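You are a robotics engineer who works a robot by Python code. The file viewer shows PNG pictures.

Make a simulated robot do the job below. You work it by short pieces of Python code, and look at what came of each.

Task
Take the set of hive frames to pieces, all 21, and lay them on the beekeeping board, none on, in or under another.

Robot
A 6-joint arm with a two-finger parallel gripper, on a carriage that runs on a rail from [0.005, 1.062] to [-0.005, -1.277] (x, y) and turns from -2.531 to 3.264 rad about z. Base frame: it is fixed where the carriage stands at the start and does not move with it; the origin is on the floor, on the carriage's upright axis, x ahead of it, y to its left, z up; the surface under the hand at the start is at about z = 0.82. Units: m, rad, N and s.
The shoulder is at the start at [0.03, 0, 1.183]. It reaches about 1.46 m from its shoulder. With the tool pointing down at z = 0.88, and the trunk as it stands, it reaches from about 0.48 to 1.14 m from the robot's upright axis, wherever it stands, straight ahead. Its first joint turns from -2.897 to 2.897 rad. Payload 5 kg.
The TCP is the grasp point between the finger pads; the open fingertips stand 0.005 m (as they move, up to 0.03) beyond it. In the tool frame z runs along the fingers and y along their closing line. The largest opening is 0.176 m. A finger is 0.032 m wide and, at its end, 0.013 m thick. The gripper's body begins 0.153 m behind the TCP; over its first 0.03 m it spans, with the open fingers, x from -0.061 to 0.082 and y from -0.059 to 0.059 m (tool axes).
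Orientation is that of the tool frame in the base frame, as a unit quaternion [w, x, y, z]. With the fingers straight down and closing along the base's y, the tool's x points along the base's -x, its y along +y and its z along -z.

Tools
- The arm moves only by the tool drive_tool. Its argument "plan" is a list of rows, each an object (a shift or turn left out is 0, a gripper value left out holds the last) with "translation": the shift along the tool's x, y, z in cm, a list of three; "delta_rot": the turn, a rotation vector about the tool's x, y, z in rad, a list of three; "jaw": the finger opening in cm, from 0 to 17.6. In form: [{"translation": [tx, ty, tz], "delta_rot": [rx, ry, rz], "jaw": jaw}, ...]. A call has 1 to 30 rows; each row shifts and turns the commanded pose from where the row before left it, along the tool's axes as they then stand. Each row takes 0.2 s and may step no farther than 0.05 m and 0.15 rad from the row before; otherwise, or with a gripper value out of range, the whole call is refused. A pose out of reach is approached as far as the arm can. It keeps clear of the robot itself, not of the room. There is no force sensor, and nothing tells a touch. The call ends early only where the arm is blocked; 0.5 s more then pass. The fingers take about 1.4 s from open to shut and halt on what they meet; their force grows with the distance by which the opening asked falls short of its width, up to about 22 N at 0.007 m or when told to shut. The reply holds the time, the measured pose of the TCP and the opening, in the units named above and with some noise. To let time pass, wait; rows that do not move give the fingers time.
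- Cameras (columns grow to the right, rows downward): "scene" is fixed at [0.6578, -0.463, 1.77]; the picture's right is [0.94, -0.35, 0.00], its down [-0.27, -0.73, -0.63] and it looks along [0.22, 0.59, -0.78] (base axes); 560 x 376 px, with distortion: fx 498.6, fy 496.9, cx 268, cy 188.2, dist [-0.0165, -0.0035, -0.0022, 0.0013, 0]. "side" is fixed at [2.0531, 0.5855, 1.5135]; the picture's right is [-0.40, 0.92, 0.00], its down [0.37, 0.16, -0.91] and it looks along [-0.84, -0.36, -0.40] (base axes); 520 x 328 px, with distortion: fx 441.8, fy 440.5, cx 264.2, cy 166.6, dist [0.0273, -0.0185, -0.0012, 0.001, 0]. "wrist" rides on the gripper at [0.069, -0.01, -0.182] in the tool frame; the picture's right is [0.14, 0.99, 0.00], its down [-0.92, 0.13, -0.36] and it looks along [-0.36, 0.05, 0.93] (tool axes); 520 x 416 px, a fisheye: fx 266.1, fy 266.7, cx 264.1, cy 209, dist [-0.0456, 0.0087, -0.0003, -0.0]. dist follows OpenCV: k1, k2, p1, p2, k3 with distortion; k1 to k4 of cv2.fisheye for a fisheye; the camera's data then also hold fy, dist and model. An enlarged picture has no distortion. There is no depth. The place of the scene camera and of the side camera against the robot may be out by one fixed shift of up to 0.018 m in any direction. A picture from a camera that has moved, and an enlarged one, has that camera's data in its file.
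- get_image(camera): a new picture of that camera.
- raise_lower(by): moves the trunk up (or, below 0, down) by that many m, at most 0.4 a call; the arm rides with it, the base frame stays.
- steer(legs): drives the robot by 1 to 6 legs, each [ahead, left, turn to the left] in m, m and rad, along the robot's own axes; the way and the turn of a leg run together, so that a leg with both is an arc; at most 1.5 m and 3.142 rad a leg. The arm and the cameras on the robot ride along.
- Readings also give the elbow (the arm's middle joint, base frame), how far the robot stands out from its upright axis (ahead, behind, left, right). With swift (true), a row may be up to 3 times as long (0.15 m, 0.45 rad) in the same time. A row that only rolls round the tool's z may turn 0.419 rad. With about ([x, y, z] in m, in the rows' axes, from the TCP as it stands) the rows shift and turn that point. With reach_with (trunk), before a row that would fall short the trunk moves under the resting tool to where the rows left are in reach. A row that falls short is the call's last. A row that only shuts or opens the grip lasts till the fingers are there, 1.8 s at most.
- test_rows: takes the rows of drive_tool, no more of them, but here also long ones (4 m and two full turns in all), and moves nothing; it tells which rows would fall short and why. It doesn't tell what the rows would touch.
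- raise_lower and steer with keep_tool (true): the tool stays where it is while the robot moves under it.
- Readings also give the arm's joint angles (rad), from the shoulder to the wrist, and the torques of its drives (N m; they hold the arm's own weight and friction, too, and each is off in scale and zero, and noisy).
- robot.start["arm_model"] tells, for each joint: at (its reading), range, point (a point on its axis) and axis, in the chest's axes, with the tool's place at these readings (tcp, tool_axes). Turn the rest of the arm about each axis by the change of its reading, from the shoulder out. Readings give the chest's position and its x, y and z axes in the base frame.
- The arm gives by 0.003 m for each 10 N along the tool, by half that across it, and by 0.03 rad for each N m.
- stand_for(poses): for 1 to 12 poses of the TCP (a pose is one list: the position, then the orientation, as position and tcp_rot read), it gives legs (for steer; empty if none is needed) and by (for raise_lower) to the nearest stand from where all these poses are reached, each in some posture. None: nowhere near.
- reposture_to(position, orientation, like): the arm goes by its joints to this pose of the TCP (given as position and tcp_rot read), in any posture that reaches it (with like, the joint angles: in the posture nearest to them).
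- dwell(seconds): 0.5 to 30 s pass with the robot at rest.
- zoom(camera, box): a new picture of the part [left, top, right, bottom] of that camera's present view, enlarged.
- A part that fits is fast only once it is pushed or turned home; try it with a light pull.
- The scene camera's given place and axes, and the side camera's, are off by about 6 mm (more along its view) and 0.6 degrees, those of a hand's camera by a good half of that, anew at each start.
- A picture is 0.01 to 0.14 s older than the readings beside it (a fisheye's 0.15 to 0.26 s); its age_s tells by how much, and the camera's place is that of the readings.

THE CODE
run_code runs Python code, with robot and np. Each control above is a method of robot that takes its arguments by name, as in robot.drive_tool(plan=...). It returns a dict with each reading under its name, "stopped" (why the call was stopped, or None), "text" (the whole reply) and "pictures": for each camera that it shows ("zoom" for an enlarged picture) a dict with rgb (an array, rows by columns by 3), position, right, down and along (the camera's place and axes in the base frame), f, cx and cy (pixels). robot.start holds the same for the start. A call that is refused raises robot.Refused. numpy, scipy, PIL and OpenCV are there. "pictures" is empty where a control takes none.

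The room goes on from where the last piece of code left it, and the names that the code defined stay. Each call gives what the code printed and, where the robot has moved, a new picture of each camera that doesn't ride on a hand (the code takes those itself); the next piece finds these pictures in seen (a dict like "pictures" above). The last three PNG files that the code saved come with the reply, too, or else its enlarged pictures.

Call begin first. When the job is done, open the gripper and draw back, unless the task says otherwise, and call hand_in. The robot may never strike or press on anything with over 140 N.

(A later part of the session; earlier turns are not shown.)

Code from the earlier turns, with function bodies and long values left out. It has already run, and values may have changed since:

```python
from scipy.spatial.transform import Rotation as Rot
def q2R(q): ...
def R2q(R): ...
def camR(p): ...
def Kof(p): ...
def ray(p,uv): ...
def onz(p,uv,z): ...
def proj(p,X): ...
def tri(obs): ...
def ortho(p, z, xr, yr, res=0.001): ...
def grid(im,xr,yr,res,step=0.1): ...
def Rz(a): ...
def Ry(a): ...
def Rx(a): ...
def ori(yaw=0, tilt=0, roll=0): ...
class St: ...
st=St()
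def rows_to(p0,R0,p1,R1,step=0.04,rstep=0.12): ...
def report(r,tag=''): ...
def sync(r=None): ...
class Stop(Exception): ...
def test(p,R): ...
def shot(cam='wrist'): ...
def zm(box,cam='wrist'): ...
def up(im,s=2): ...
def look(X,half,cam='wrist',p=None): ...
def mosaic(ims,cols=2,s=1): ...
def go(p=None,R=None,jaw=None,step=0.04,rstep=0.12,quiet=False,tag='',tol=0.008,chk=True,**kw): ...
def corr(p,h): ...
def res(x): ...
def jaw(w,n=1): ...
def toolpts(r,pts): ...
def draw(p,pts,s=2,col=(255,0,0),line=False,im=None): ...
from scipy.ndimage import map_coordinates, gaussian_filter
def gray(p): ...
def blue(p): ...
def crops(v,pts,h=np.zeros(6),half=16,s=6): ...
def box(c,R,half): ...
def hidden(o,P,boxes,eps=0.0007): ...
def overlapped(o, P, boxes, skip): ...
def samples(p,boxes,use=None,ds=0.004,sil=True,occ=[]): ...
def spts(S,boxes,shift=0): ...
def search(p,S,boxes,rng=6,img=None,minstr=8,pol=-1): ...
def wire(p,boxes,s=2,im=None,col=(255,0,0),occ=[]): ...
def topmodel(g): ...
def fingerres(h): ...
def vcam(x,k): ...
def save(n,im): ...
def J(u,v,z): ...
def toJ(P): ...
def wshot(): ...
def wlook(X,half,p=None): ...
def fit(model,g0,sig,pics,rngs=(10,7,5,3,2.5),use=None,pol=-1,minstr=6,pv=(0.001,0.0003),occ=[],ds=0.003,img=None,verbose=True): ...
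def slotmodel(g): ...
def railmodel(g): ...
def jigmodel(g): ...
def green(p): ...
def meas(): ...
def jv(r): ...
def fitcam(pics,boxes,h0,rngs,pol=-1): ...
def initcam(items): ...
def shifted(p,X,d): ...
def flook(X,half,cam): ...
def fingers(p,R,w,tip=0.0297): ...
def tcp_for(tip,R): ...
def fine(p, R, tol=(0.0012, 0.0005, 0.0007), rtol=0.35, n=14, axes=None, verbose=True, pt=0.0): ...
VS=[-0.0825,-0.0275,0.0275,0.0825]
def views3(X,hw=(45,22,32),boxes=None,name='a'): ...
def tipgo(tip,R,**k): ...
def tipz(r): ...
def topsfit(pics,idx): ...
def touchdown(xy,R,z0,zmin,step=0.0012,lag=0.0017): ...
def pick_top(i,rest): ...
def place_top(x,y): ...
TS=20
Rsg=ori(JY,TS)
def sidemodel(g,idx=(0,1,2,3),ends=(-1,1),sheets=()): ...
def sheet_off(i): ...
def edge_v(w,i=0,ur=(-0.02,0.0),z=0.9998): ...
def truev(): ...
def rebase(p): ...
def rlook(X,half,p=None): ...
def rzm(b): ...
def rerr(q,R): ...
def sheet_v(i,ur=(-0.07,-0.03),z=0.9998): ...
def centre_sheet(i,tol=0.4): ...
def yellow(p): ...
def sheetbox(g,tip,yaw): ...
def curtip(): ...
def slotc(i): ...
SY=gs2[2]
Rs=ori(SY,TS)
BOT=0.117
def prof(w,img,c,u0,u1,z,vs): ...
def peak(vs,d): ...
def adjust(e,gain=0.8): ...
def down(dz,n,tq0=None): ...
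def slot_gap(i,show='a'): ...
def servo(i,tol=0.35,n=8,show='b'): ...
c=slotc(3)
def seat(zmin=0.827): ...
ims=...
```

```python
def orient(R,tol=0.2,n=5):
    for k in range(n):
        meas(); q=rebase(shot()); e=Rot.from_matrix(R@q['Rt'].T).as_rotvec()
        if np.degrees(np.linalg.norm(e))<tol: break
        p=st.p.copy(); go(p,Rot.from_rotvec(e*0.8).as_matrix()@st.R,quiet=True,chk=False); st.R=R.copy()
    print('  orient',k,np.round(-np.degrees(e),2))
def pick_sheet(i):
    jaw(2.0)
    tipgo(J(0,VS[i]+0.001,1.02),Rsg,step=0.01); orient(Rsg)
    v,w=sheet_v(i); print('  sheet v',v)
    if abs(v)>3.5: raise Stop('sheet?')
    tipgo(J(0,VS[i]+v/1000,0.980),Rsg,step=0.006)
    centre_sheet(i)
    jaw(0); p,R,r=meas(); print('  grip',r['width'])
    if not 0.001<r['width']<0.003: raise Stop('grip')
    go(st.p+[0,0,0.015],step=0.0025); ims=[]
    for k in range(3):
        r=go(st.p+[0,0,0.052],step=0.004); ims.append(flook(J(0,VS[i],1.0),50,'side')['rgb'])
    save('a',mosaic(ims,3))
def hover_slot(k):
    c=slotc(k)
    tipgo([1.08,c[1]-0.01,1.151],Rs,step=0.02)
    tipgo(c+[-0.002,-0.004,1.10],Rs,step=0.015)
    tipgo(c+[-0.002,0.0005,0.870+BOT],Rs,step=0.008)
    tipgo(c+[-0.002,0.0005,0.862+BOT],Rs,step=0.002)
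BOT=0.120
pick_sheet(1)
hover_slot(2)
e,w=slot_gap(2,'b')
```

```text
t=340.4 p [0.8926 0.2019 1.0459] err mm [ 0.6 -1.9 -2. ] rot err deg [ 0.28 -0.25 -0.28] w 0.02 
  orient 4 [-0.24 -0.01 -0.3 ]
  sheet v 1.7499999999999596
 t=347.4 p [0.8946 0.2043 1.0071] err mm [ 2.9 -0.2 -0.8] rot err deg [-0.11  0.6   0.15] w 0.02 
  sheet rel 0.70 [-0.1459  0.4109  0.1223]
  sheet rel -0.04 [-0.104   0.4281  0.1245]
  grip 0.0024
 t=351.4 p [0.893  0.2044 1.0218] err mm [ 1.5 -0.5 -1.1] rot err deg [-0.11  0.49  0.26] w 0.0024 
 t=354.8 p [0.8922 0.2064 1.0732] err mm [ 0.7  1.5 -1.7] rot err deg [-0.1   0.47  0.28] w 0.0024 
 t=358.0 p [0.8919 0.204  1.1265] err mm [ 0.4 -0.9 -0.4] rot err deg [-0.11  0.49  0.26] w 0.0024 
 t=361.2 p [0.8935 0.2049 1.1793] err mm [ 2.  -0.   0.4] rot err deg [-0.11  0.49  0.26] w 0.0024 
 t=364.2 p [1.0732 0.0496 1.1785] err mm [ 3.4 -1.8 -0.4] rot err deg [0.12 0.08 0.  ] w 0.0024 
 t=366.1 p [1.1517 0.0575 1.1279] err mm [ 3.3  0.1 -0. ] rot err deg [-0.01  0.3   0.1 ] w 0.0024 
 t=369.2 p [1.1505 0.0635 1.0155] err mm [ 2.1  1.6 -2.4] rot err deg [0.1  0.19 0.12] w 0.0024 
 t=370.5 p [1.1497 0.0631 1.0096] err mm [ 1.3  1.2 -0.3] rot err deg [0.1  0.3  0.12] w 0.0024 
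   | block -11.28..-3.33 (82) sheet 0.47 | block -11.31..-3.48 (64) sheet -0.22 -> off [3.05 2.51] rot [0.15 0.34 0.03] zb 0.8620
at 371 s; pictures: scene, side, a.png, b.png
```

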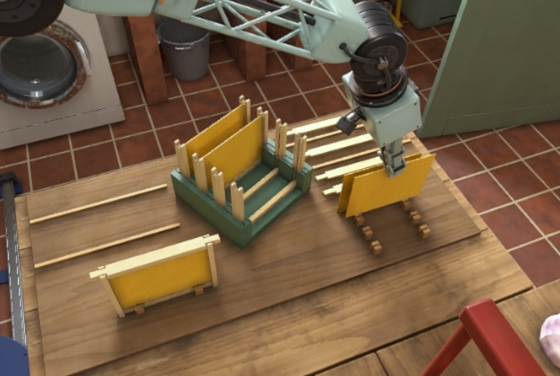

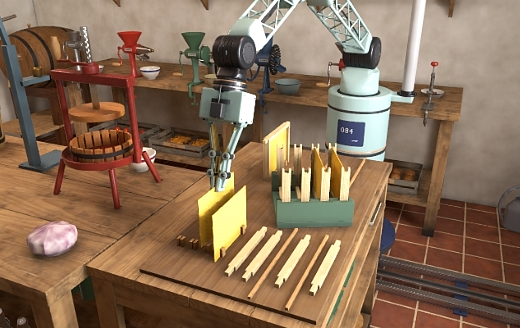

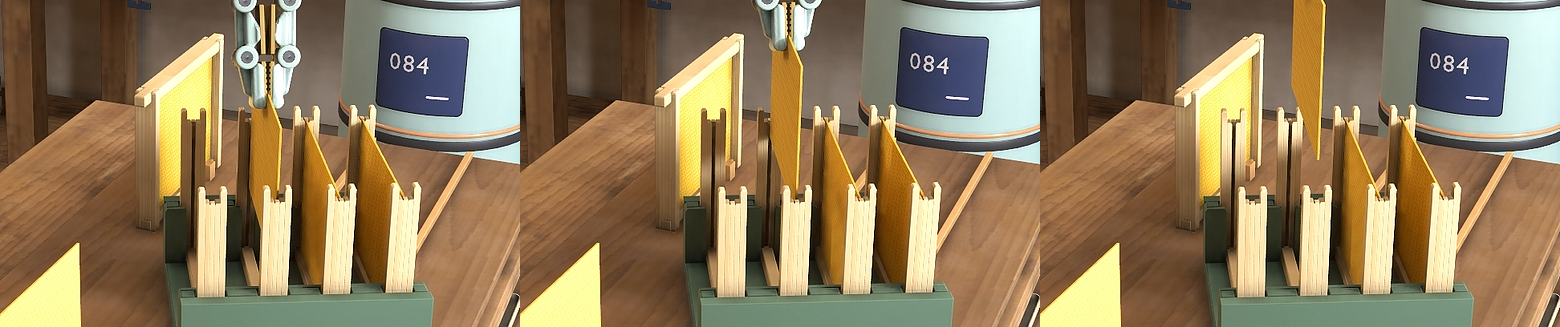

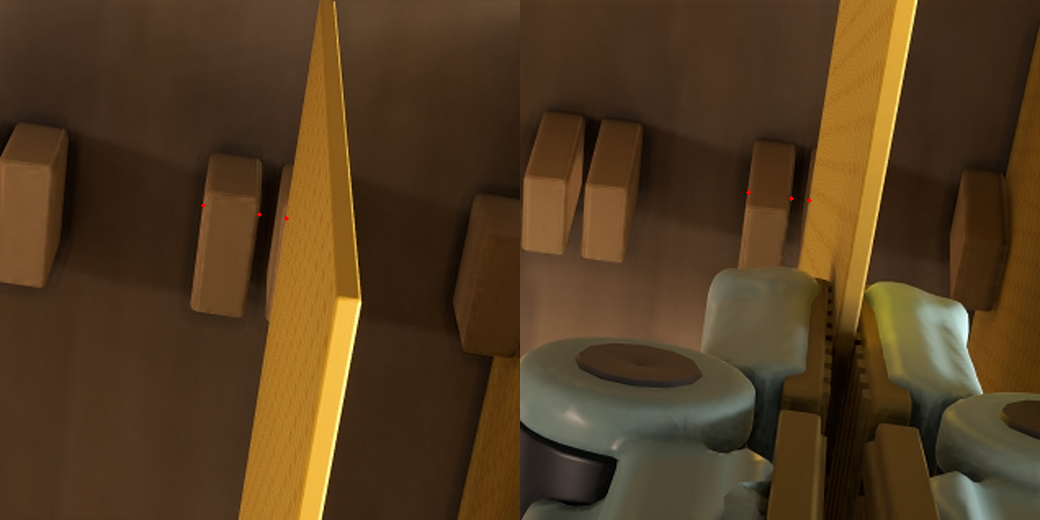

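```python
def servo(i,tol=0.33,n=10,show='b'):
    for k in range(n):
        e,w=slot_gap(i,show); e=e+0.15
        if np.abs(e).max()<tol: return True
        if np.abs(e).max()>4.5: raise Stop('slot offset large')
        adjust(e,0.7)
    return False
def tq2(n=3): return np.mean([meas()[2]['joint torques'] for _ in range(n)],0)
def enter(i):
    servo(i,0.6)
    go(st.p-[0,0,curtip()[2]-BOT-0.858],quiet=True,chk=False,step=0.002)
    if not servo(i): raise Stop('servo')
    b=tq2()
    for k in range(5):
        go(st.p-[0,0,0.0017],quiet=True,chk=False); t=tq2(2); e,w=slot_gap(i,'b'); print('   dtq',np.round(t-b,1))
        if t[1]-b[1]>2.5: raise Stop('contact on the blocks')
        if k<2 and np.abs(e+0.15).max()>0.45: servo(i)
    c=slotc(i)
    save('a',mosaic([flook(c+[s,0,0.855],16,'scene')['rgb'] for s in(-0.06,0.06)]))
enter(2)
```

```text
| block -11.28..-3.33 (86) sheet 0.44 | block -11.34..-3.48 (66) sheet -0.19 -> off [3.02 2.54] rot [0.15 0.34 0.03] zb 0.8620
   | block -12.27..-4.29 (91) sheet -2.02 | block -12.27..-4.41 (65) sheet -2.65 -> off [1.52 1.01] rot [0.03 0.24 0.05] zb 0.8620
   | block -11.61..-3.57 (95) sheet -2.62 | block -11.64..-3.81 (75) sheet -3.28 -> off [ 0.2  -0.22] rot [0.19 0.29 0.03] zb 0.8620
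   | block -11.46..-3.36 (94) sheet -2.92 | block -11.34..-3.93 (12?) sheet -3.43 -> off [-0.31 -0.54] rot [0.15 0.15 0.1 ] zb 0.8580
   | block -10.47..-8.79 (10?) sheet -3.31 | block -10.47..-5.43 (4?) sheet -2.95 -> off [-1.29 -0.93] rot [0.09 0.37 0.56] zb 0.8580
   | block -10.86..-3.15 (41) sheet -2.71 | block -10.83..-2.88 (68) sheet -2.35 -> off [-0.31 -0.22] rot [0.05 0.32 0.56] zb 0.8580
   | block -10.77..-3.15 (33) sheet -2.74 | block -10.80..-2.94 (67) sheet -2.44 -> off [-0.34 -0.25] rot [0.06 0.25 0.52] zb 0.8563
   dtq [ 0.7 -0.8  0.8 -0.3 -0.1  0.1  0.1]
   | block -10.44..-2.91 (23?) sheet -2.50 | block -10.47..-2.64 (54) sheet -2.14 -> off [-0.51 -0.25] rot [0.18 0.28 0.54] zb 0.8546
   dtq [ 0.2 -0.3  0.1  0.1 -0.1 -0.1  0.1]
   | block -10.80..-5.19 (12?) sheet -3.22 | block -10.74..-3.36 (11?) sheet -2.86 -> off [-0.87 -0.57] rot [-0.01  0.32  0.59] zb 0.8529
   dtq [ 0.3  0.9  0.1  1.2 -0.1  0.5  0.2]
   | block -10.80..-3.66 (14?) sheet -3.22 | block -10.68..-3.39 (11?) sheet -2.86 -> off [-0.87 -0.63] rot [-0.01  0.37  0.58] zb 0.8512
   dtq [ 0.3  3.5 -0.2  3.4 -0.2  0.7  0.1]
Traceback (most recent call last):
  File "code52", line 20, in <module>
    enter(2)
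    ~~~~~^^^
  File "code52", line 16, in enter
    if t[1]-b[1]>2.5: raise Stop('contact on the blocks')
                      ^^^^^^^^^^^^^^^^^^^^^^^^^^^^^^^^^^^
Stop: contact on the blocks
at 386 s; pictures: scene, side, b.png
```

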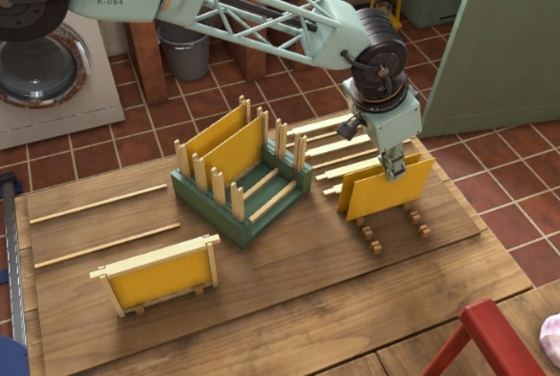

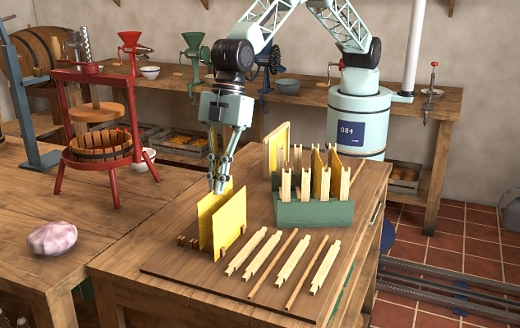

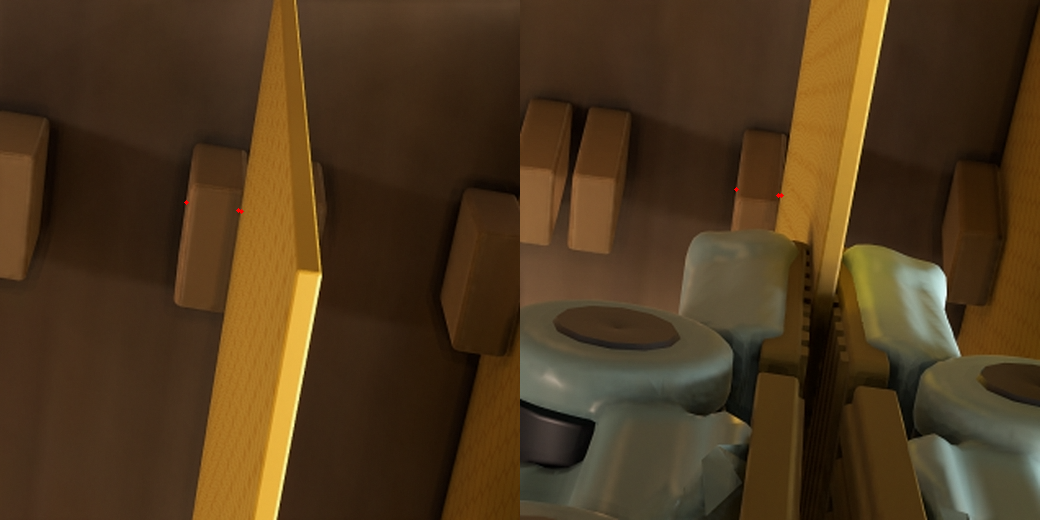

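```python
def slot_gap(i,show='a'):
    meas(); c=slotc(i); zb=curtip()[2]-BOT; p=shot(); out=[];ims=[];txt=''
    for su,(a,b),(s0,s1) in[(-0.06,(-0.011,-0.006),(-0.011,-0.006)),(0.06,(-0.017,-0.010),(-0.017,-0.010))]:
        w=rlook(c+Rz(SY)@[su,0,0.858],20,p); A=w['rgb'].astype(float)
        yl=gaussian_filter(A[...,0]+A[...,1]-2*A[...,2],0.7); g=gray(w)
        vs=np.arange(-0.008,0.008,0.00003)
        py=prof(w,yl,c,su+s0,su+s1,0.858,vs); hiy=np.percentile(py,97); thr=0.7*hiy
        j=np.where(py>thr)[0][0]; m=np.abs(vs-vs[j])<0.0007; es=peak(vs[m],np.gradient(py)[m])
        vs=np.arange(-0.018,0.005,0.00003); pr=prof(w,g,c,su+a,su+b,0.858,vs); d=np.gradient(pr)
        m=(vs*1000>es-13.5)&(vs*1000<es-4); lo=peak(vs[m],d[m])
        txt+=' | block %.2f sheet %.2f'%(lo,es); out.append(es-lo-7.92-0.5)
        ims.append(draw(w,[c+Rz(SY)@[su+(a+b)/2,v/1000,0.858] for v in (lo,es)],1))
    print(' ',txt,'-> off',np.round(out,2),'rot',np.round(rerr(w,Rs),2),'zb %.4f'%zb)
    if show: save(show,mosaic(ims,2))
    return np.array(out),w
def servo(i,tol=0.3,n=10,show='b'):
    for k in range(n):
        e,w=slot_gap(i,show)
        if np.abs(e).max()<tol: return True
        if np.abs(e).max()>4.8: raise Stop('slot offset large')
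        if abs(e[1]-e[0])<0.45: e=np.array([e.mean()]*2)
        adjust(e,0.7)
    return False
def enter(i,b=None,ztry=0.8545):
    for attempt in range(4):
        go(st.p-[0,0,curtip()[2]-BOT-ztry],quiet=True,chk=False,step=0.002)
        servo(i)
        b=tq2(); hit=False
        for k in range(3):
            go(st.p-[0,0,0.0019],quiet=True,chk=False); t=tq2(2); e,w=slot_gap(i,'b'); print('   dtq',np.round(t-b,1))
            if t[1]-b[1]>2.0 and t[3]-b[3]>1.5: hit=True; break
        if not hit: break
        print('  on the blocks; again')
    c=slotc(i)
    save('a',mosaic([flook(c+[s,0,0.855],16,'scene')['rgb'] for s in(-0.06,0.06)]))
    return not hit
print(enter(2))
```

```text
| block -10.50 sheet -2.78 | block -10.59 sheet -2.51 -> off [-0.7  -0.34] rot [0.08 0.34 0.51] zb 0.8545
   | block -10.14 sheet -2.39 | block -10.23 sheet -2.12 -> off [-0.67 -0.31] rot [0.08 0.32 0.51] zb 0.8545
   | block -10.59 sheet -1.97 | block -10.71 sheet -1.76 -> off [0.2  0.53] rot [0.11 0.28 0.49] zb 0.8545
   | block -10.80 sheet -2.24 | block -10.89 sheet -2.03 -> off [0.14 0.44] rot [0.1  0.28 0.49] zb 0.8545
   | block -10.35 sheet -2.36 | block -10.29 sheet -1.97 -> off [-0.43 -0.1 ] rot [0.16 0.21 0.58] zb 0.8545
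   | block -11.19 sheet -2.30 | block -11.31 sheet -2.06 -> off [0.47 0.83] rot [0.09 0.22 0.5 ] zb 0.8545
   | block -11.10 sheet -2.57 | block -11.13 sheet -2.33 -> off [0.11 0.38] rot [0.15 0.23 0.53] zb 0.8545
   | block -11.31 sheet -2.78 | block -11.34 sheet -2.51 -> off [0.11 0.41] rot [0.15 0.23 0.53] zb 0.8545
   | block -10.71 sheet -3.14 | block -10.59 sheet -2.69 -> off [-0.85 -0.52] rot [0.11 0.23 0.61] zb 0.8545
   | block -11.16 sheet -2.63 | block -11.13 sheet -2.24 -> off [0.11 0.47] rot [0.11 0.32 0.58] zb 0.8545
   | block -11.64 sheet -2.96 | block -11.70 sheet -2.69 -> off [0.26 0.59] rot [0.07 0.32 0.52] zb 0.8526
   dtq [-0.3  0.1  0.1 -0.1  0.   0.1 -0. ]
   | block -11.34 sheet -2.78 | block -11.43 sheet -2.60 -> off [0.14 0.41] rot [0.13 0.28 0.5 ] zb 0.8507
   dtq [-0.3 -0.3 -0.   0.4  0.   0.1 -0.1]
   | block -11.34 sheet -2.78 | block -11.40 sheet -2.69 -> off [0.14 0.29] rot [0.11 0.27 0.51] zb 0.8488
   dtq [ 0.1 -0.5 -0.5 -0.1  0.  -0.  -0.1]
True
at 404 s; pictures: scene, side, b.png, a.png
```

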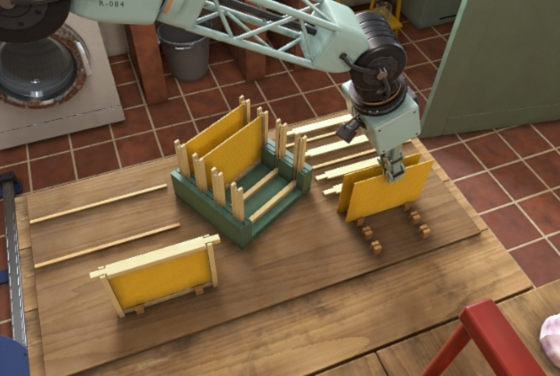

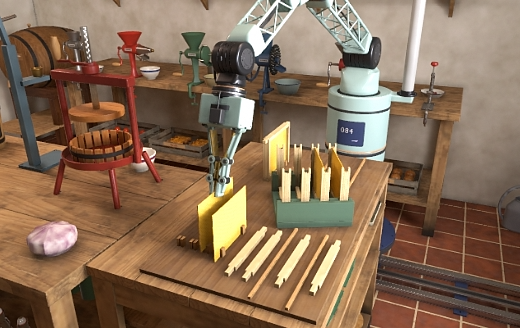

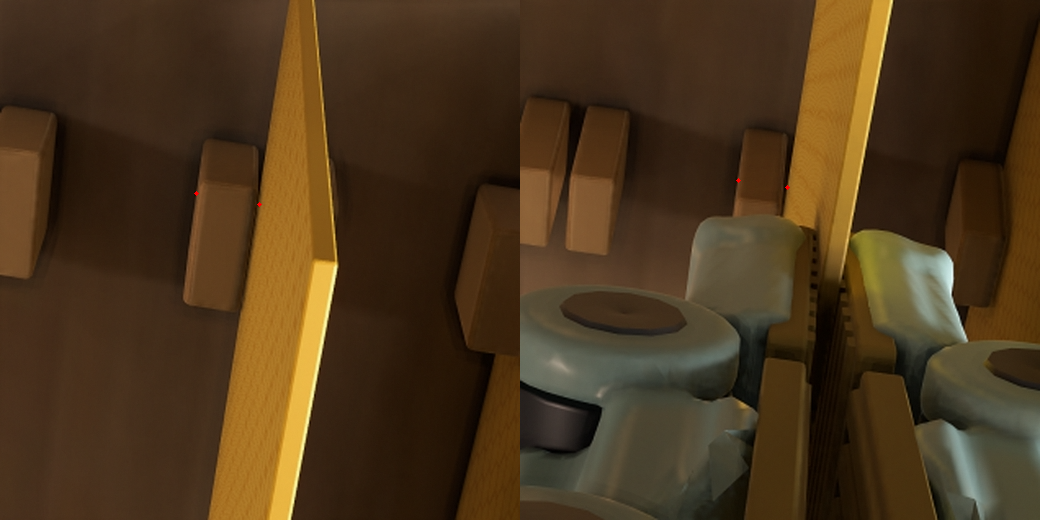

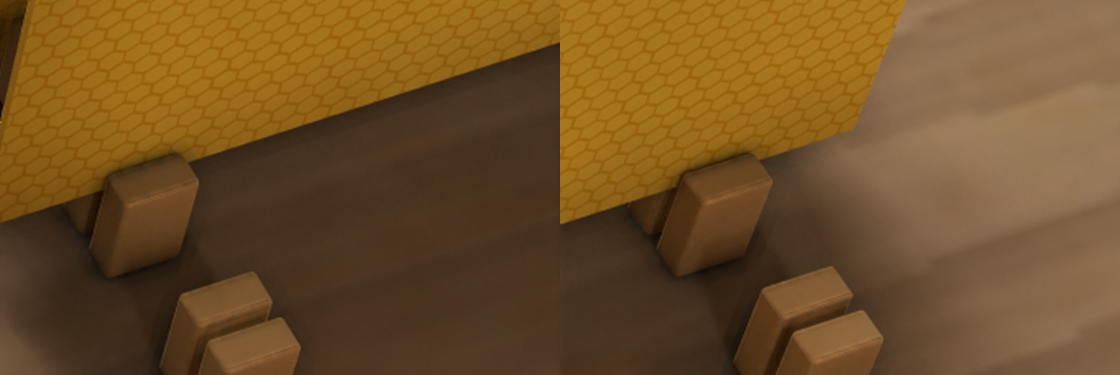

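```python
def release_sheet(k):
    go(st.p+[0,0,0.001],quiet=True,chk=False)
    jaw(1.1); meas()
    go(st.p+[0,0,0.04],step=0.006); robot.dwell(seconds=1.0)
    views3(slotc(k)+[0,0,0.92],hw=(90,50,70),name='c')
    tipgo([1.14,slotc(k)[1],1.06],Rs,step=0.025)
print(seat(0.825))
release_sheet(2)
tipgo(J(0,VS[2],1.06),Rsg,step=0.02)
pick_sheet(2)
hover_slot(1)
e,w=slot_gap(1,'b')
```

```text
zb 0.8458 lag -1.9 tq -68.5 [-25.21, 0.13, -1.77]
  zb 0.8428 lag -1.2 tq -68.6 [-25.16, 0.18, -1.63]
  zb 0.8398 lag -1.8 tq -68.4 [-24.79, 0.13, -1.92]
  zb 0.8368 lag -1.2 tq -68.7 [-24.74, 0.26, -1.83]
  zb 0.8356 lag -0.0 tq -68.2 [-25.03, 0.24, -1.71]
  zb 0.8344 lag -1.8 tq -67.9 [-24.0, 0.18, -1.73]
  zb 0.8332 lag -2.3 tq -68.7 [-25.26, 0.13, -1.85]
  zb 0.8320 lag -1.7 tq -68.4 [-25.72, 0.11, -1.68]
  zb 0.8308 lag -1.4 tq -68.4 [-23.72, 0.09, -1.68]
  zb 0.8296 lag -1.8 tq -68.8 [-24.02, 0.18, -1.67]
  zb 0.8284 lag -2.3 tq -66.1 [-22.18, 0.07, -1.62]
  zb 0.8272 lag 0.1 tq -66.1 [-23.15, 0.37, -0.93]
  zb 0.8260 lag 1.2 tq -63.6 [-19.79, 0.04, -0.7]
True
 t=427.1 p [1.1494 0.0603 1.0132] err mm [ 1.   0.8 -1.7] rot err deg [0.04 0.19 0.17] w 0.0109 
 t=430.0 p [1.1336 0.0606 1.0871] err mm [ 3.8 -0.8 -0.8] rot err deg [0.1  0.19 0.12] w 0.0109 
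 t=433.9 p [0.8725 0.2538 1.0859] err mm [ 3.9  1.3 -2. ] rot err deg [-0.11 -0.34 -0.01] w 0.0109 
 t=436.6 p [0.8703 0.2553 1.0461] err mm [ 2.1  1.9 -1.8] rot err deg [0.3  0.33 0.22] w 0.0198 
  orient 4 [ 0.19  0.24 -0.03]
  sheet v 1.0499999999999639
 t=443.6 p [0.8717 0.253  1.0085] err mm [ 3.5 -0.4  0.6] rot err deg [-0.34  0.07  0.1 ] w 0.0198 
  sheet rel 2.65 [-0.5118 -0.0785 -0.0074]
  sheet rel 0.80 [-0.5243 -0.0361  0.0993]
  sheet rel 0.19 [-0.5046 -0.016  -0.0388]
  grip 0.0019
 t=449.0 p [0.8693 0.2553 1.0224] err mm [ 2.2 -0.3 -0.5] rot err deg [-0.45  0.05  0.08] w 0.0019 
 t=452.1 p [0.8705 0.2551 1.075 ] err mm [ 3.4 -0.5  0.1] rot err deg [-0.09  0.01  0.13] w 0.0019 
 t=455.3 p [0.8709 0.2559 1.1285] err mm [3.8 0.3 1.6] rot err deg [-0.12  0.12  0.14] w 0.0019 
 t=458.5 p [0.8714 0.2559 1.1786] err mm [ 4.3  0.3 -0.3] rot err deg [-0.1   0.12  0.03] w 0.0019 
 t=462.2 p [1.0741 0.012  1.1806] err mm [4.3 0.6 1.7] rot err deg [0.08 0.3  0.23] w 0.0019 
 t=464.0 p [1.1515 0.0172 1.1298] err mm [ 3.6 -0.2  1.9] rot err deg [-0.16  0.19  0.3 ] w 0.0019 
 t=467.3 p [1.1513 0.0228 1.0167] err mm [ 3.4  0.9 -1.2] rot err deg [-0.05  0.19  0.32] w 0.0019 
 t=468.5 p [1.1533 0.0222 1.0106] err mm [5.4 0.3 0.7] rot err deg [-0.05  0.19  0.32] w 0.0019 
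   | block -10.74 sheet -0.38 | block -10.53 sheet -0.56 -> off [1.94 1.55] rot [-0.06  0.19  0.27] zb 0.8620
at 469 s; pictures: scene, side, c.png, a.png, b.png
```

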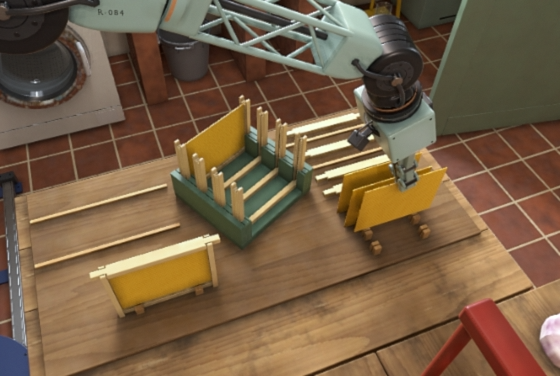

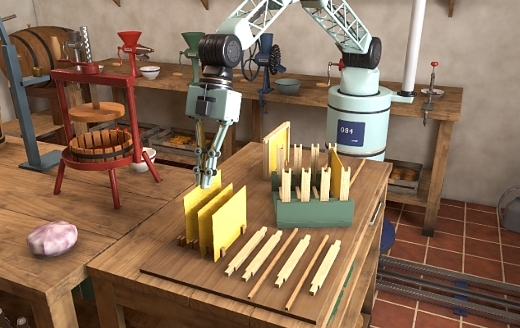

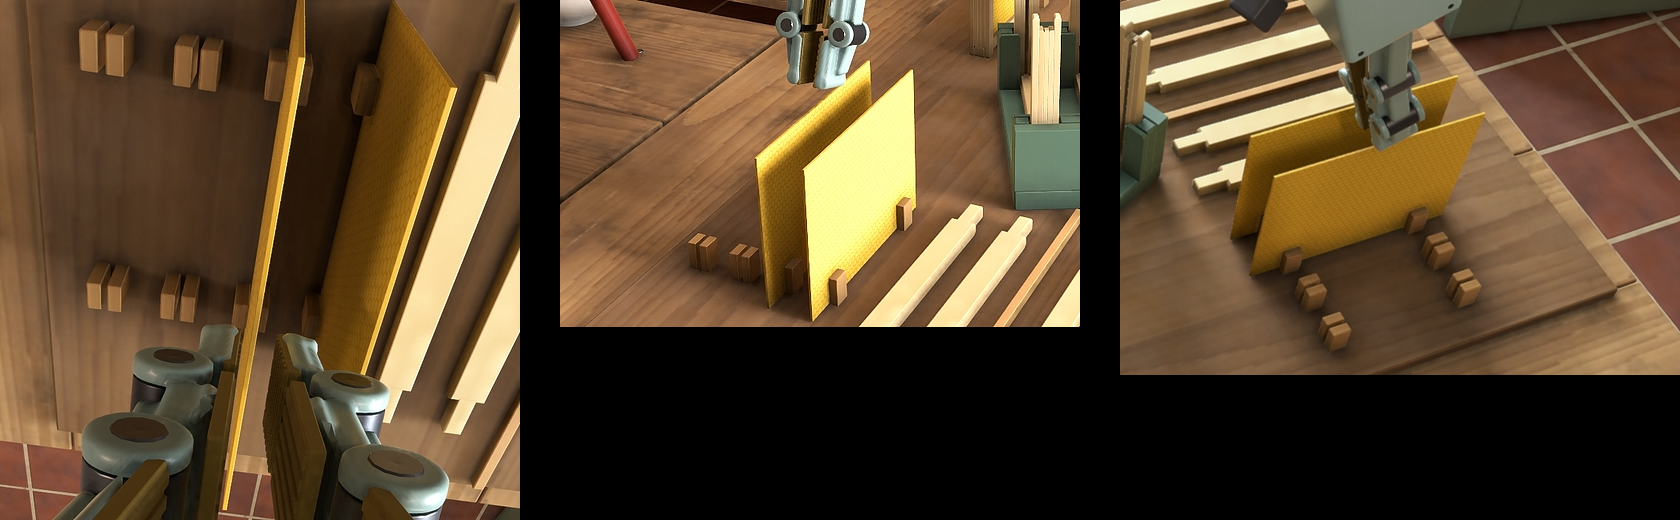

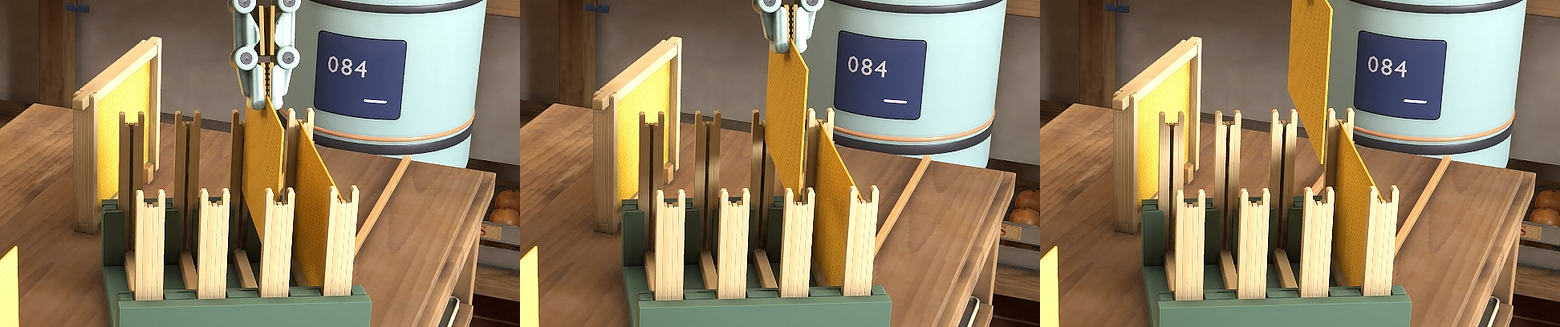

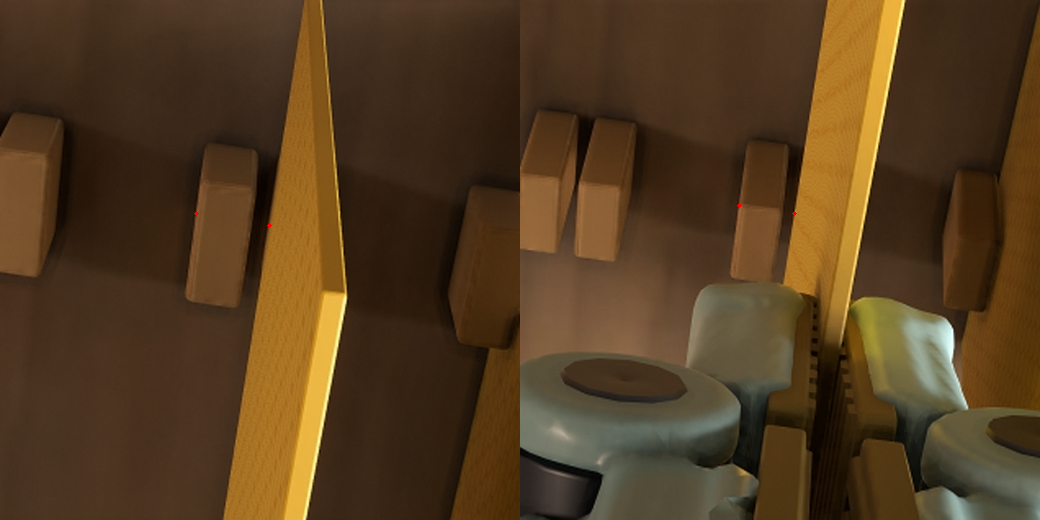

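```python
st.p=st.p+[0.0035,0,0]
go(st.p-[0.003,0,0],step=0.002)
servo(1,0.6)
ok=enter(1); print(ok)
```

```text
t=469.7 p [1.1497 0.0212 1.0108] err mm [ 1.3 -0.7  0.9] rot err deg [-0.15  0.08  0.19] w 0.0019 
   | block -10.77 sheet -0.44 | block -10.71 sheet -0.74 -> off [1.91 1.55] rot [-0.1   0.12  0.22] zb 0.8620
   | block -11.04 sheet -1.67 | block -11.16 sheet -2.15 -> off [0.95 0.59] rot [-0.13  0.09  0.12] zb 0.8620
   | block -10.83 sheet -2.33 | block -10.71 sheet -2.57 -> off [ 0.08 -0.28] rot [-0.14  0.21  0.24] zb 0.8620
   | block -10.92 sheet -2.63 | block -11.07 sheet -3.14 -> off [-0.13 -0.49] rot [-0.22  0.21  0.11] zb 0.8545
   | block -11.64 sheet -2.48 | block -11.61 sheet -2.81 -> off [0.74 0.38] rot [-0.2   0.14  0.21] zb 0.8545
   | block -12.00 sheet -2.87 | block -11.97 sheet -3.23 -> off [0.71 0.32] rot [-0.2   0.14  0.21] zb 0.8545
   | block -11.34 sheet -3.08 | block -11.46 sheet -3.59 -> off [-0.16 -0.55] rot [-0.19  0.16  0.13] zb 0.8545
   | block -11.10 sheet -2.84 | block -11.22 sheet -3.32 -> off [-0.16 -0.52] rot [-0.18  0.16  0.13] zb 0.8545
   | block -10.74 sheet -2.48 | block -10.80 sheet -2.93 -> off [-0.16 -0.55] rot [-0.13  0.11  0.15] zb 0.8545
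   | block -10.50 sheet -2.24 | block -10.56 sheet -2.69 -> off [-0.16 -0.55] rot [-0.13  0.11  0.15] zb 0.8545
   | block -10.23 sheet -2.00 | block -10.32 sheet -2.45 -> off [-0.19 -0.55] rot [-0.13  0.11  0.15] zb 0.8545
   | block -10.56 sheet -1.49 | block -10.71 sheet -2.00 -> off [0.65 0.29] rot [-0.03  0.14  0.12] zb 0.8545
   | block -10.92 sheet -1.88 | block -11.07 sheet -2.42 -> off [0.62 0.23] rot [-0.05  0.17  0.1 ] zb 0.8545
   | block -11.37 sheet -2.39 | block -11.31 sheet -2.75 -> off [0.56 0.14] rot [-0.07  0.2   0.21] zb 0.8526
   dtq [ 0.5  0.2  0.7  0.   0.   0.1 -0.1]
   | block -11.49 sheet -2.60 | block -11.40 sheet -2.90 -> off [0.47 0.08] rot [-0.12  0.26  0.23] zb 0.8507
   dtq [ 0.4 -0.1 -0.4 -0.2  0.3  0.1 -0.1]
   | block -10.71 sheet -2.42 | block -10.77 sheet -2.72 -> off [-0.13 -0.37] rot [-0.16  0.26  0.16] zb 0.8488
   dtq [ 0.  -0.3  0.4  0.4  0.1 -0.  -0. ]
True
at 490 s; pictures: scene, side, b.png, a.png
```

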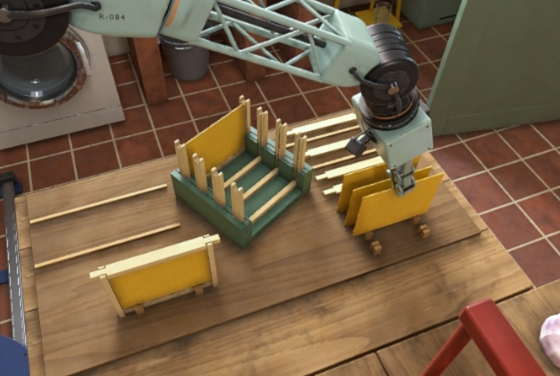

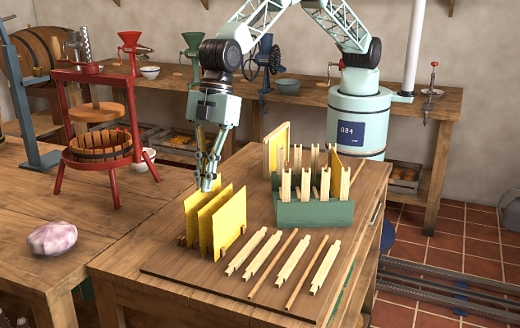

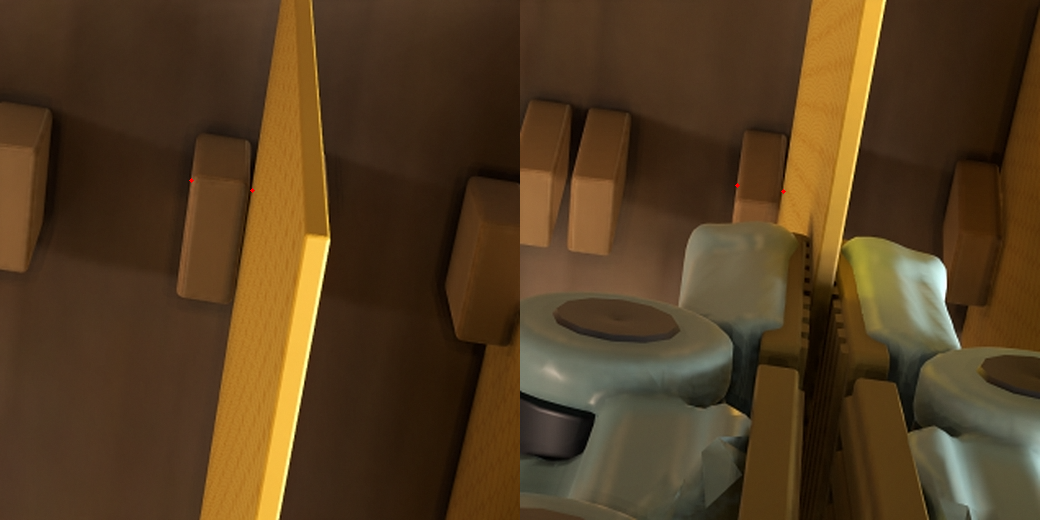

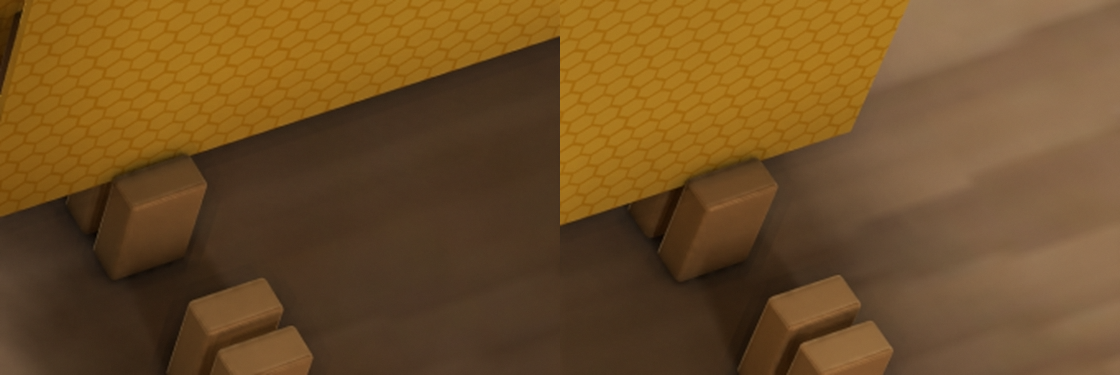

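```python
ok=seat(0.824); print(ok)
assert curtip()[2]-BOT<0.832
release_sheet(1)
tipgo([1.0,0.15,1.06],ori(12,TS),step=0.02)
tipgo(J(0,VS[3],1.06),Rsg,step=0.02)
pick_sheet(3)
hover_slot(0)
e,w=slot_gap(0,'b')
```

```text
zb 0.8458 lag 0.9 tq -68.9 [-24.73, 0.25, -1.89]
  zb 0.8428 lag 0.7 tq -68.7 [-25.53, 0.24, -1.59]
  zb 0.8398 lag 0.4 tq -69.4 [-24.11, 0.17, -1.82]
  zb 0.8368 lag 2.1 tq -69.5 [-25.4, 0.29, -1.66]
  zb 0.8356 lag 1.8 tq -68.8 [-25.17, 0.32, -1.82]
  zb 0.8344 lag 1.6 tq -69.5 [-24.52, 0.36, -1.89]
  zb 0.8332 lag 1.4 tq -69.1 [-23.72, 0.25, -1.87]
  zb 0.8320 lag 0.9 tq -68.5 [-25.25, 0.08, -1.67]
  zb 0.8308 lag 2.2 tq -69.2 [-25.41, 0.22, -1.89]
  zb 0.8296 lag 2.4 tq -69.1 [-24.02, 0.08, -1.91]
  zb 0.8284 lag 1.0 tq -68.9 [-25.3, 0.13, -1.68]
  zb 0.8272 lag 1.4 tq -69.3 [-25.23, 0.01, -2.0]
  zb 0.8260 lag 1.7 tq -66.7 [-23.81, 0.19, -1.4]
  zb 0.8248 lag 2.9 tq -64.7 [-21.46, 0.05, -0.98]
True
 t=515.3 p [1.1502 0.0223 1.0164] err mm [1.8 2.1 2.7] rot err deg [-0.17  0.08  0.3 ] w 0.011 
 t=517.5 p [1.1313 0.0226 1.0889] err mm [1.5 1.2 1. ] rot err deg [-0.17  0.08  0.3 ] w 0.011 
 t=519.9 p [0.9904 0.1454 1.0884] err mm [ 0.3 -2.5  0.5] rot err deg [-0.23 -0.29  0.08] w 0.011 
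 t=522.5 p [0.845  0.301  1.0895] err mm [ 0.2 -1.   1.6] rot err deg [-0.54  0.04 -0.07] w 0.011 
 t=524.5 p [0.8463 0.3035 1.0486] err mm [1.9 0.6 0.7] rot err deg [-0.45  0.05  0.08] w 0.0199 
  orient 1 [-0.06 -0.06 -0.12]
  sheet v 1.0499999999999639
 t=528.3 p [0.8442 0.3048 1.0075] err mm [-0.2  1.8 -0.4] rot err deg [ 0.07 -0.18  0.14] w 0.0199 
  sheet rel -0.25 [-0.0082 -0.2518 -0.1135]
  grip 0.0018
 t=531.5 p [0.844  0.3027 1.0226] err mm [-0.4 -0.3 -0.3] rot err deg [ 0.22  0.33 -0.04] w 0.0018 
 t=534.8 p [0.8474 0.3023 1.0743] err mm [ 3.  -0.7 -0.6] rot err deg [ 0.14  0.2  -0.07] w 0.0018 
 t=537.9 p [0.8473 0.3039 1.1263] err mm [ 2.9  0.9 -0.6] rot err deg [ 0.13  0.31 -0.17] w 0.0018 
 t=541.1 p [0.8487 0.3036 1.1818] err mm [4.3 0.6 2.9] rot err deg [ 0.2   0.44 -0.04] w 0.0018 
 t=545.8 p [ 1.0716 -0.0273  1.1777] err mm [ 1.8  1.3 -1.2] rot err deg [ 0.32 -0.04  0.16] w 0.0018 
 t=547.6 p [ 1.1501 -0.0224  1.1279] err mm [ 2.6  0.2 -0. ] rot err deg [ 0.21 -0.15  0.14] w 0.0018 
 t=550.9 p [ 1.1503 -0.0167  1.0165] err mm [ 2.8  1.4 -1.4] rot err deg [ 0.21 -0.15  0.14] w 0.0018 
 t=552.3 p [ 1.1516 -0.0167  1.0089] err mm [ 4.1  1.4 -1. ] rot err deg [ 0.21 -0.15  0.14] w 0.0018 
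   | block -11.88 sheet 0.49 | block -11.91 sheet -0.02 -> off [3.95 3.47] rot [ 0.19 -0.12  0.11] zb 0.8620
at 553 s; pictures: scene, side, c.png, a.png, b.png
```

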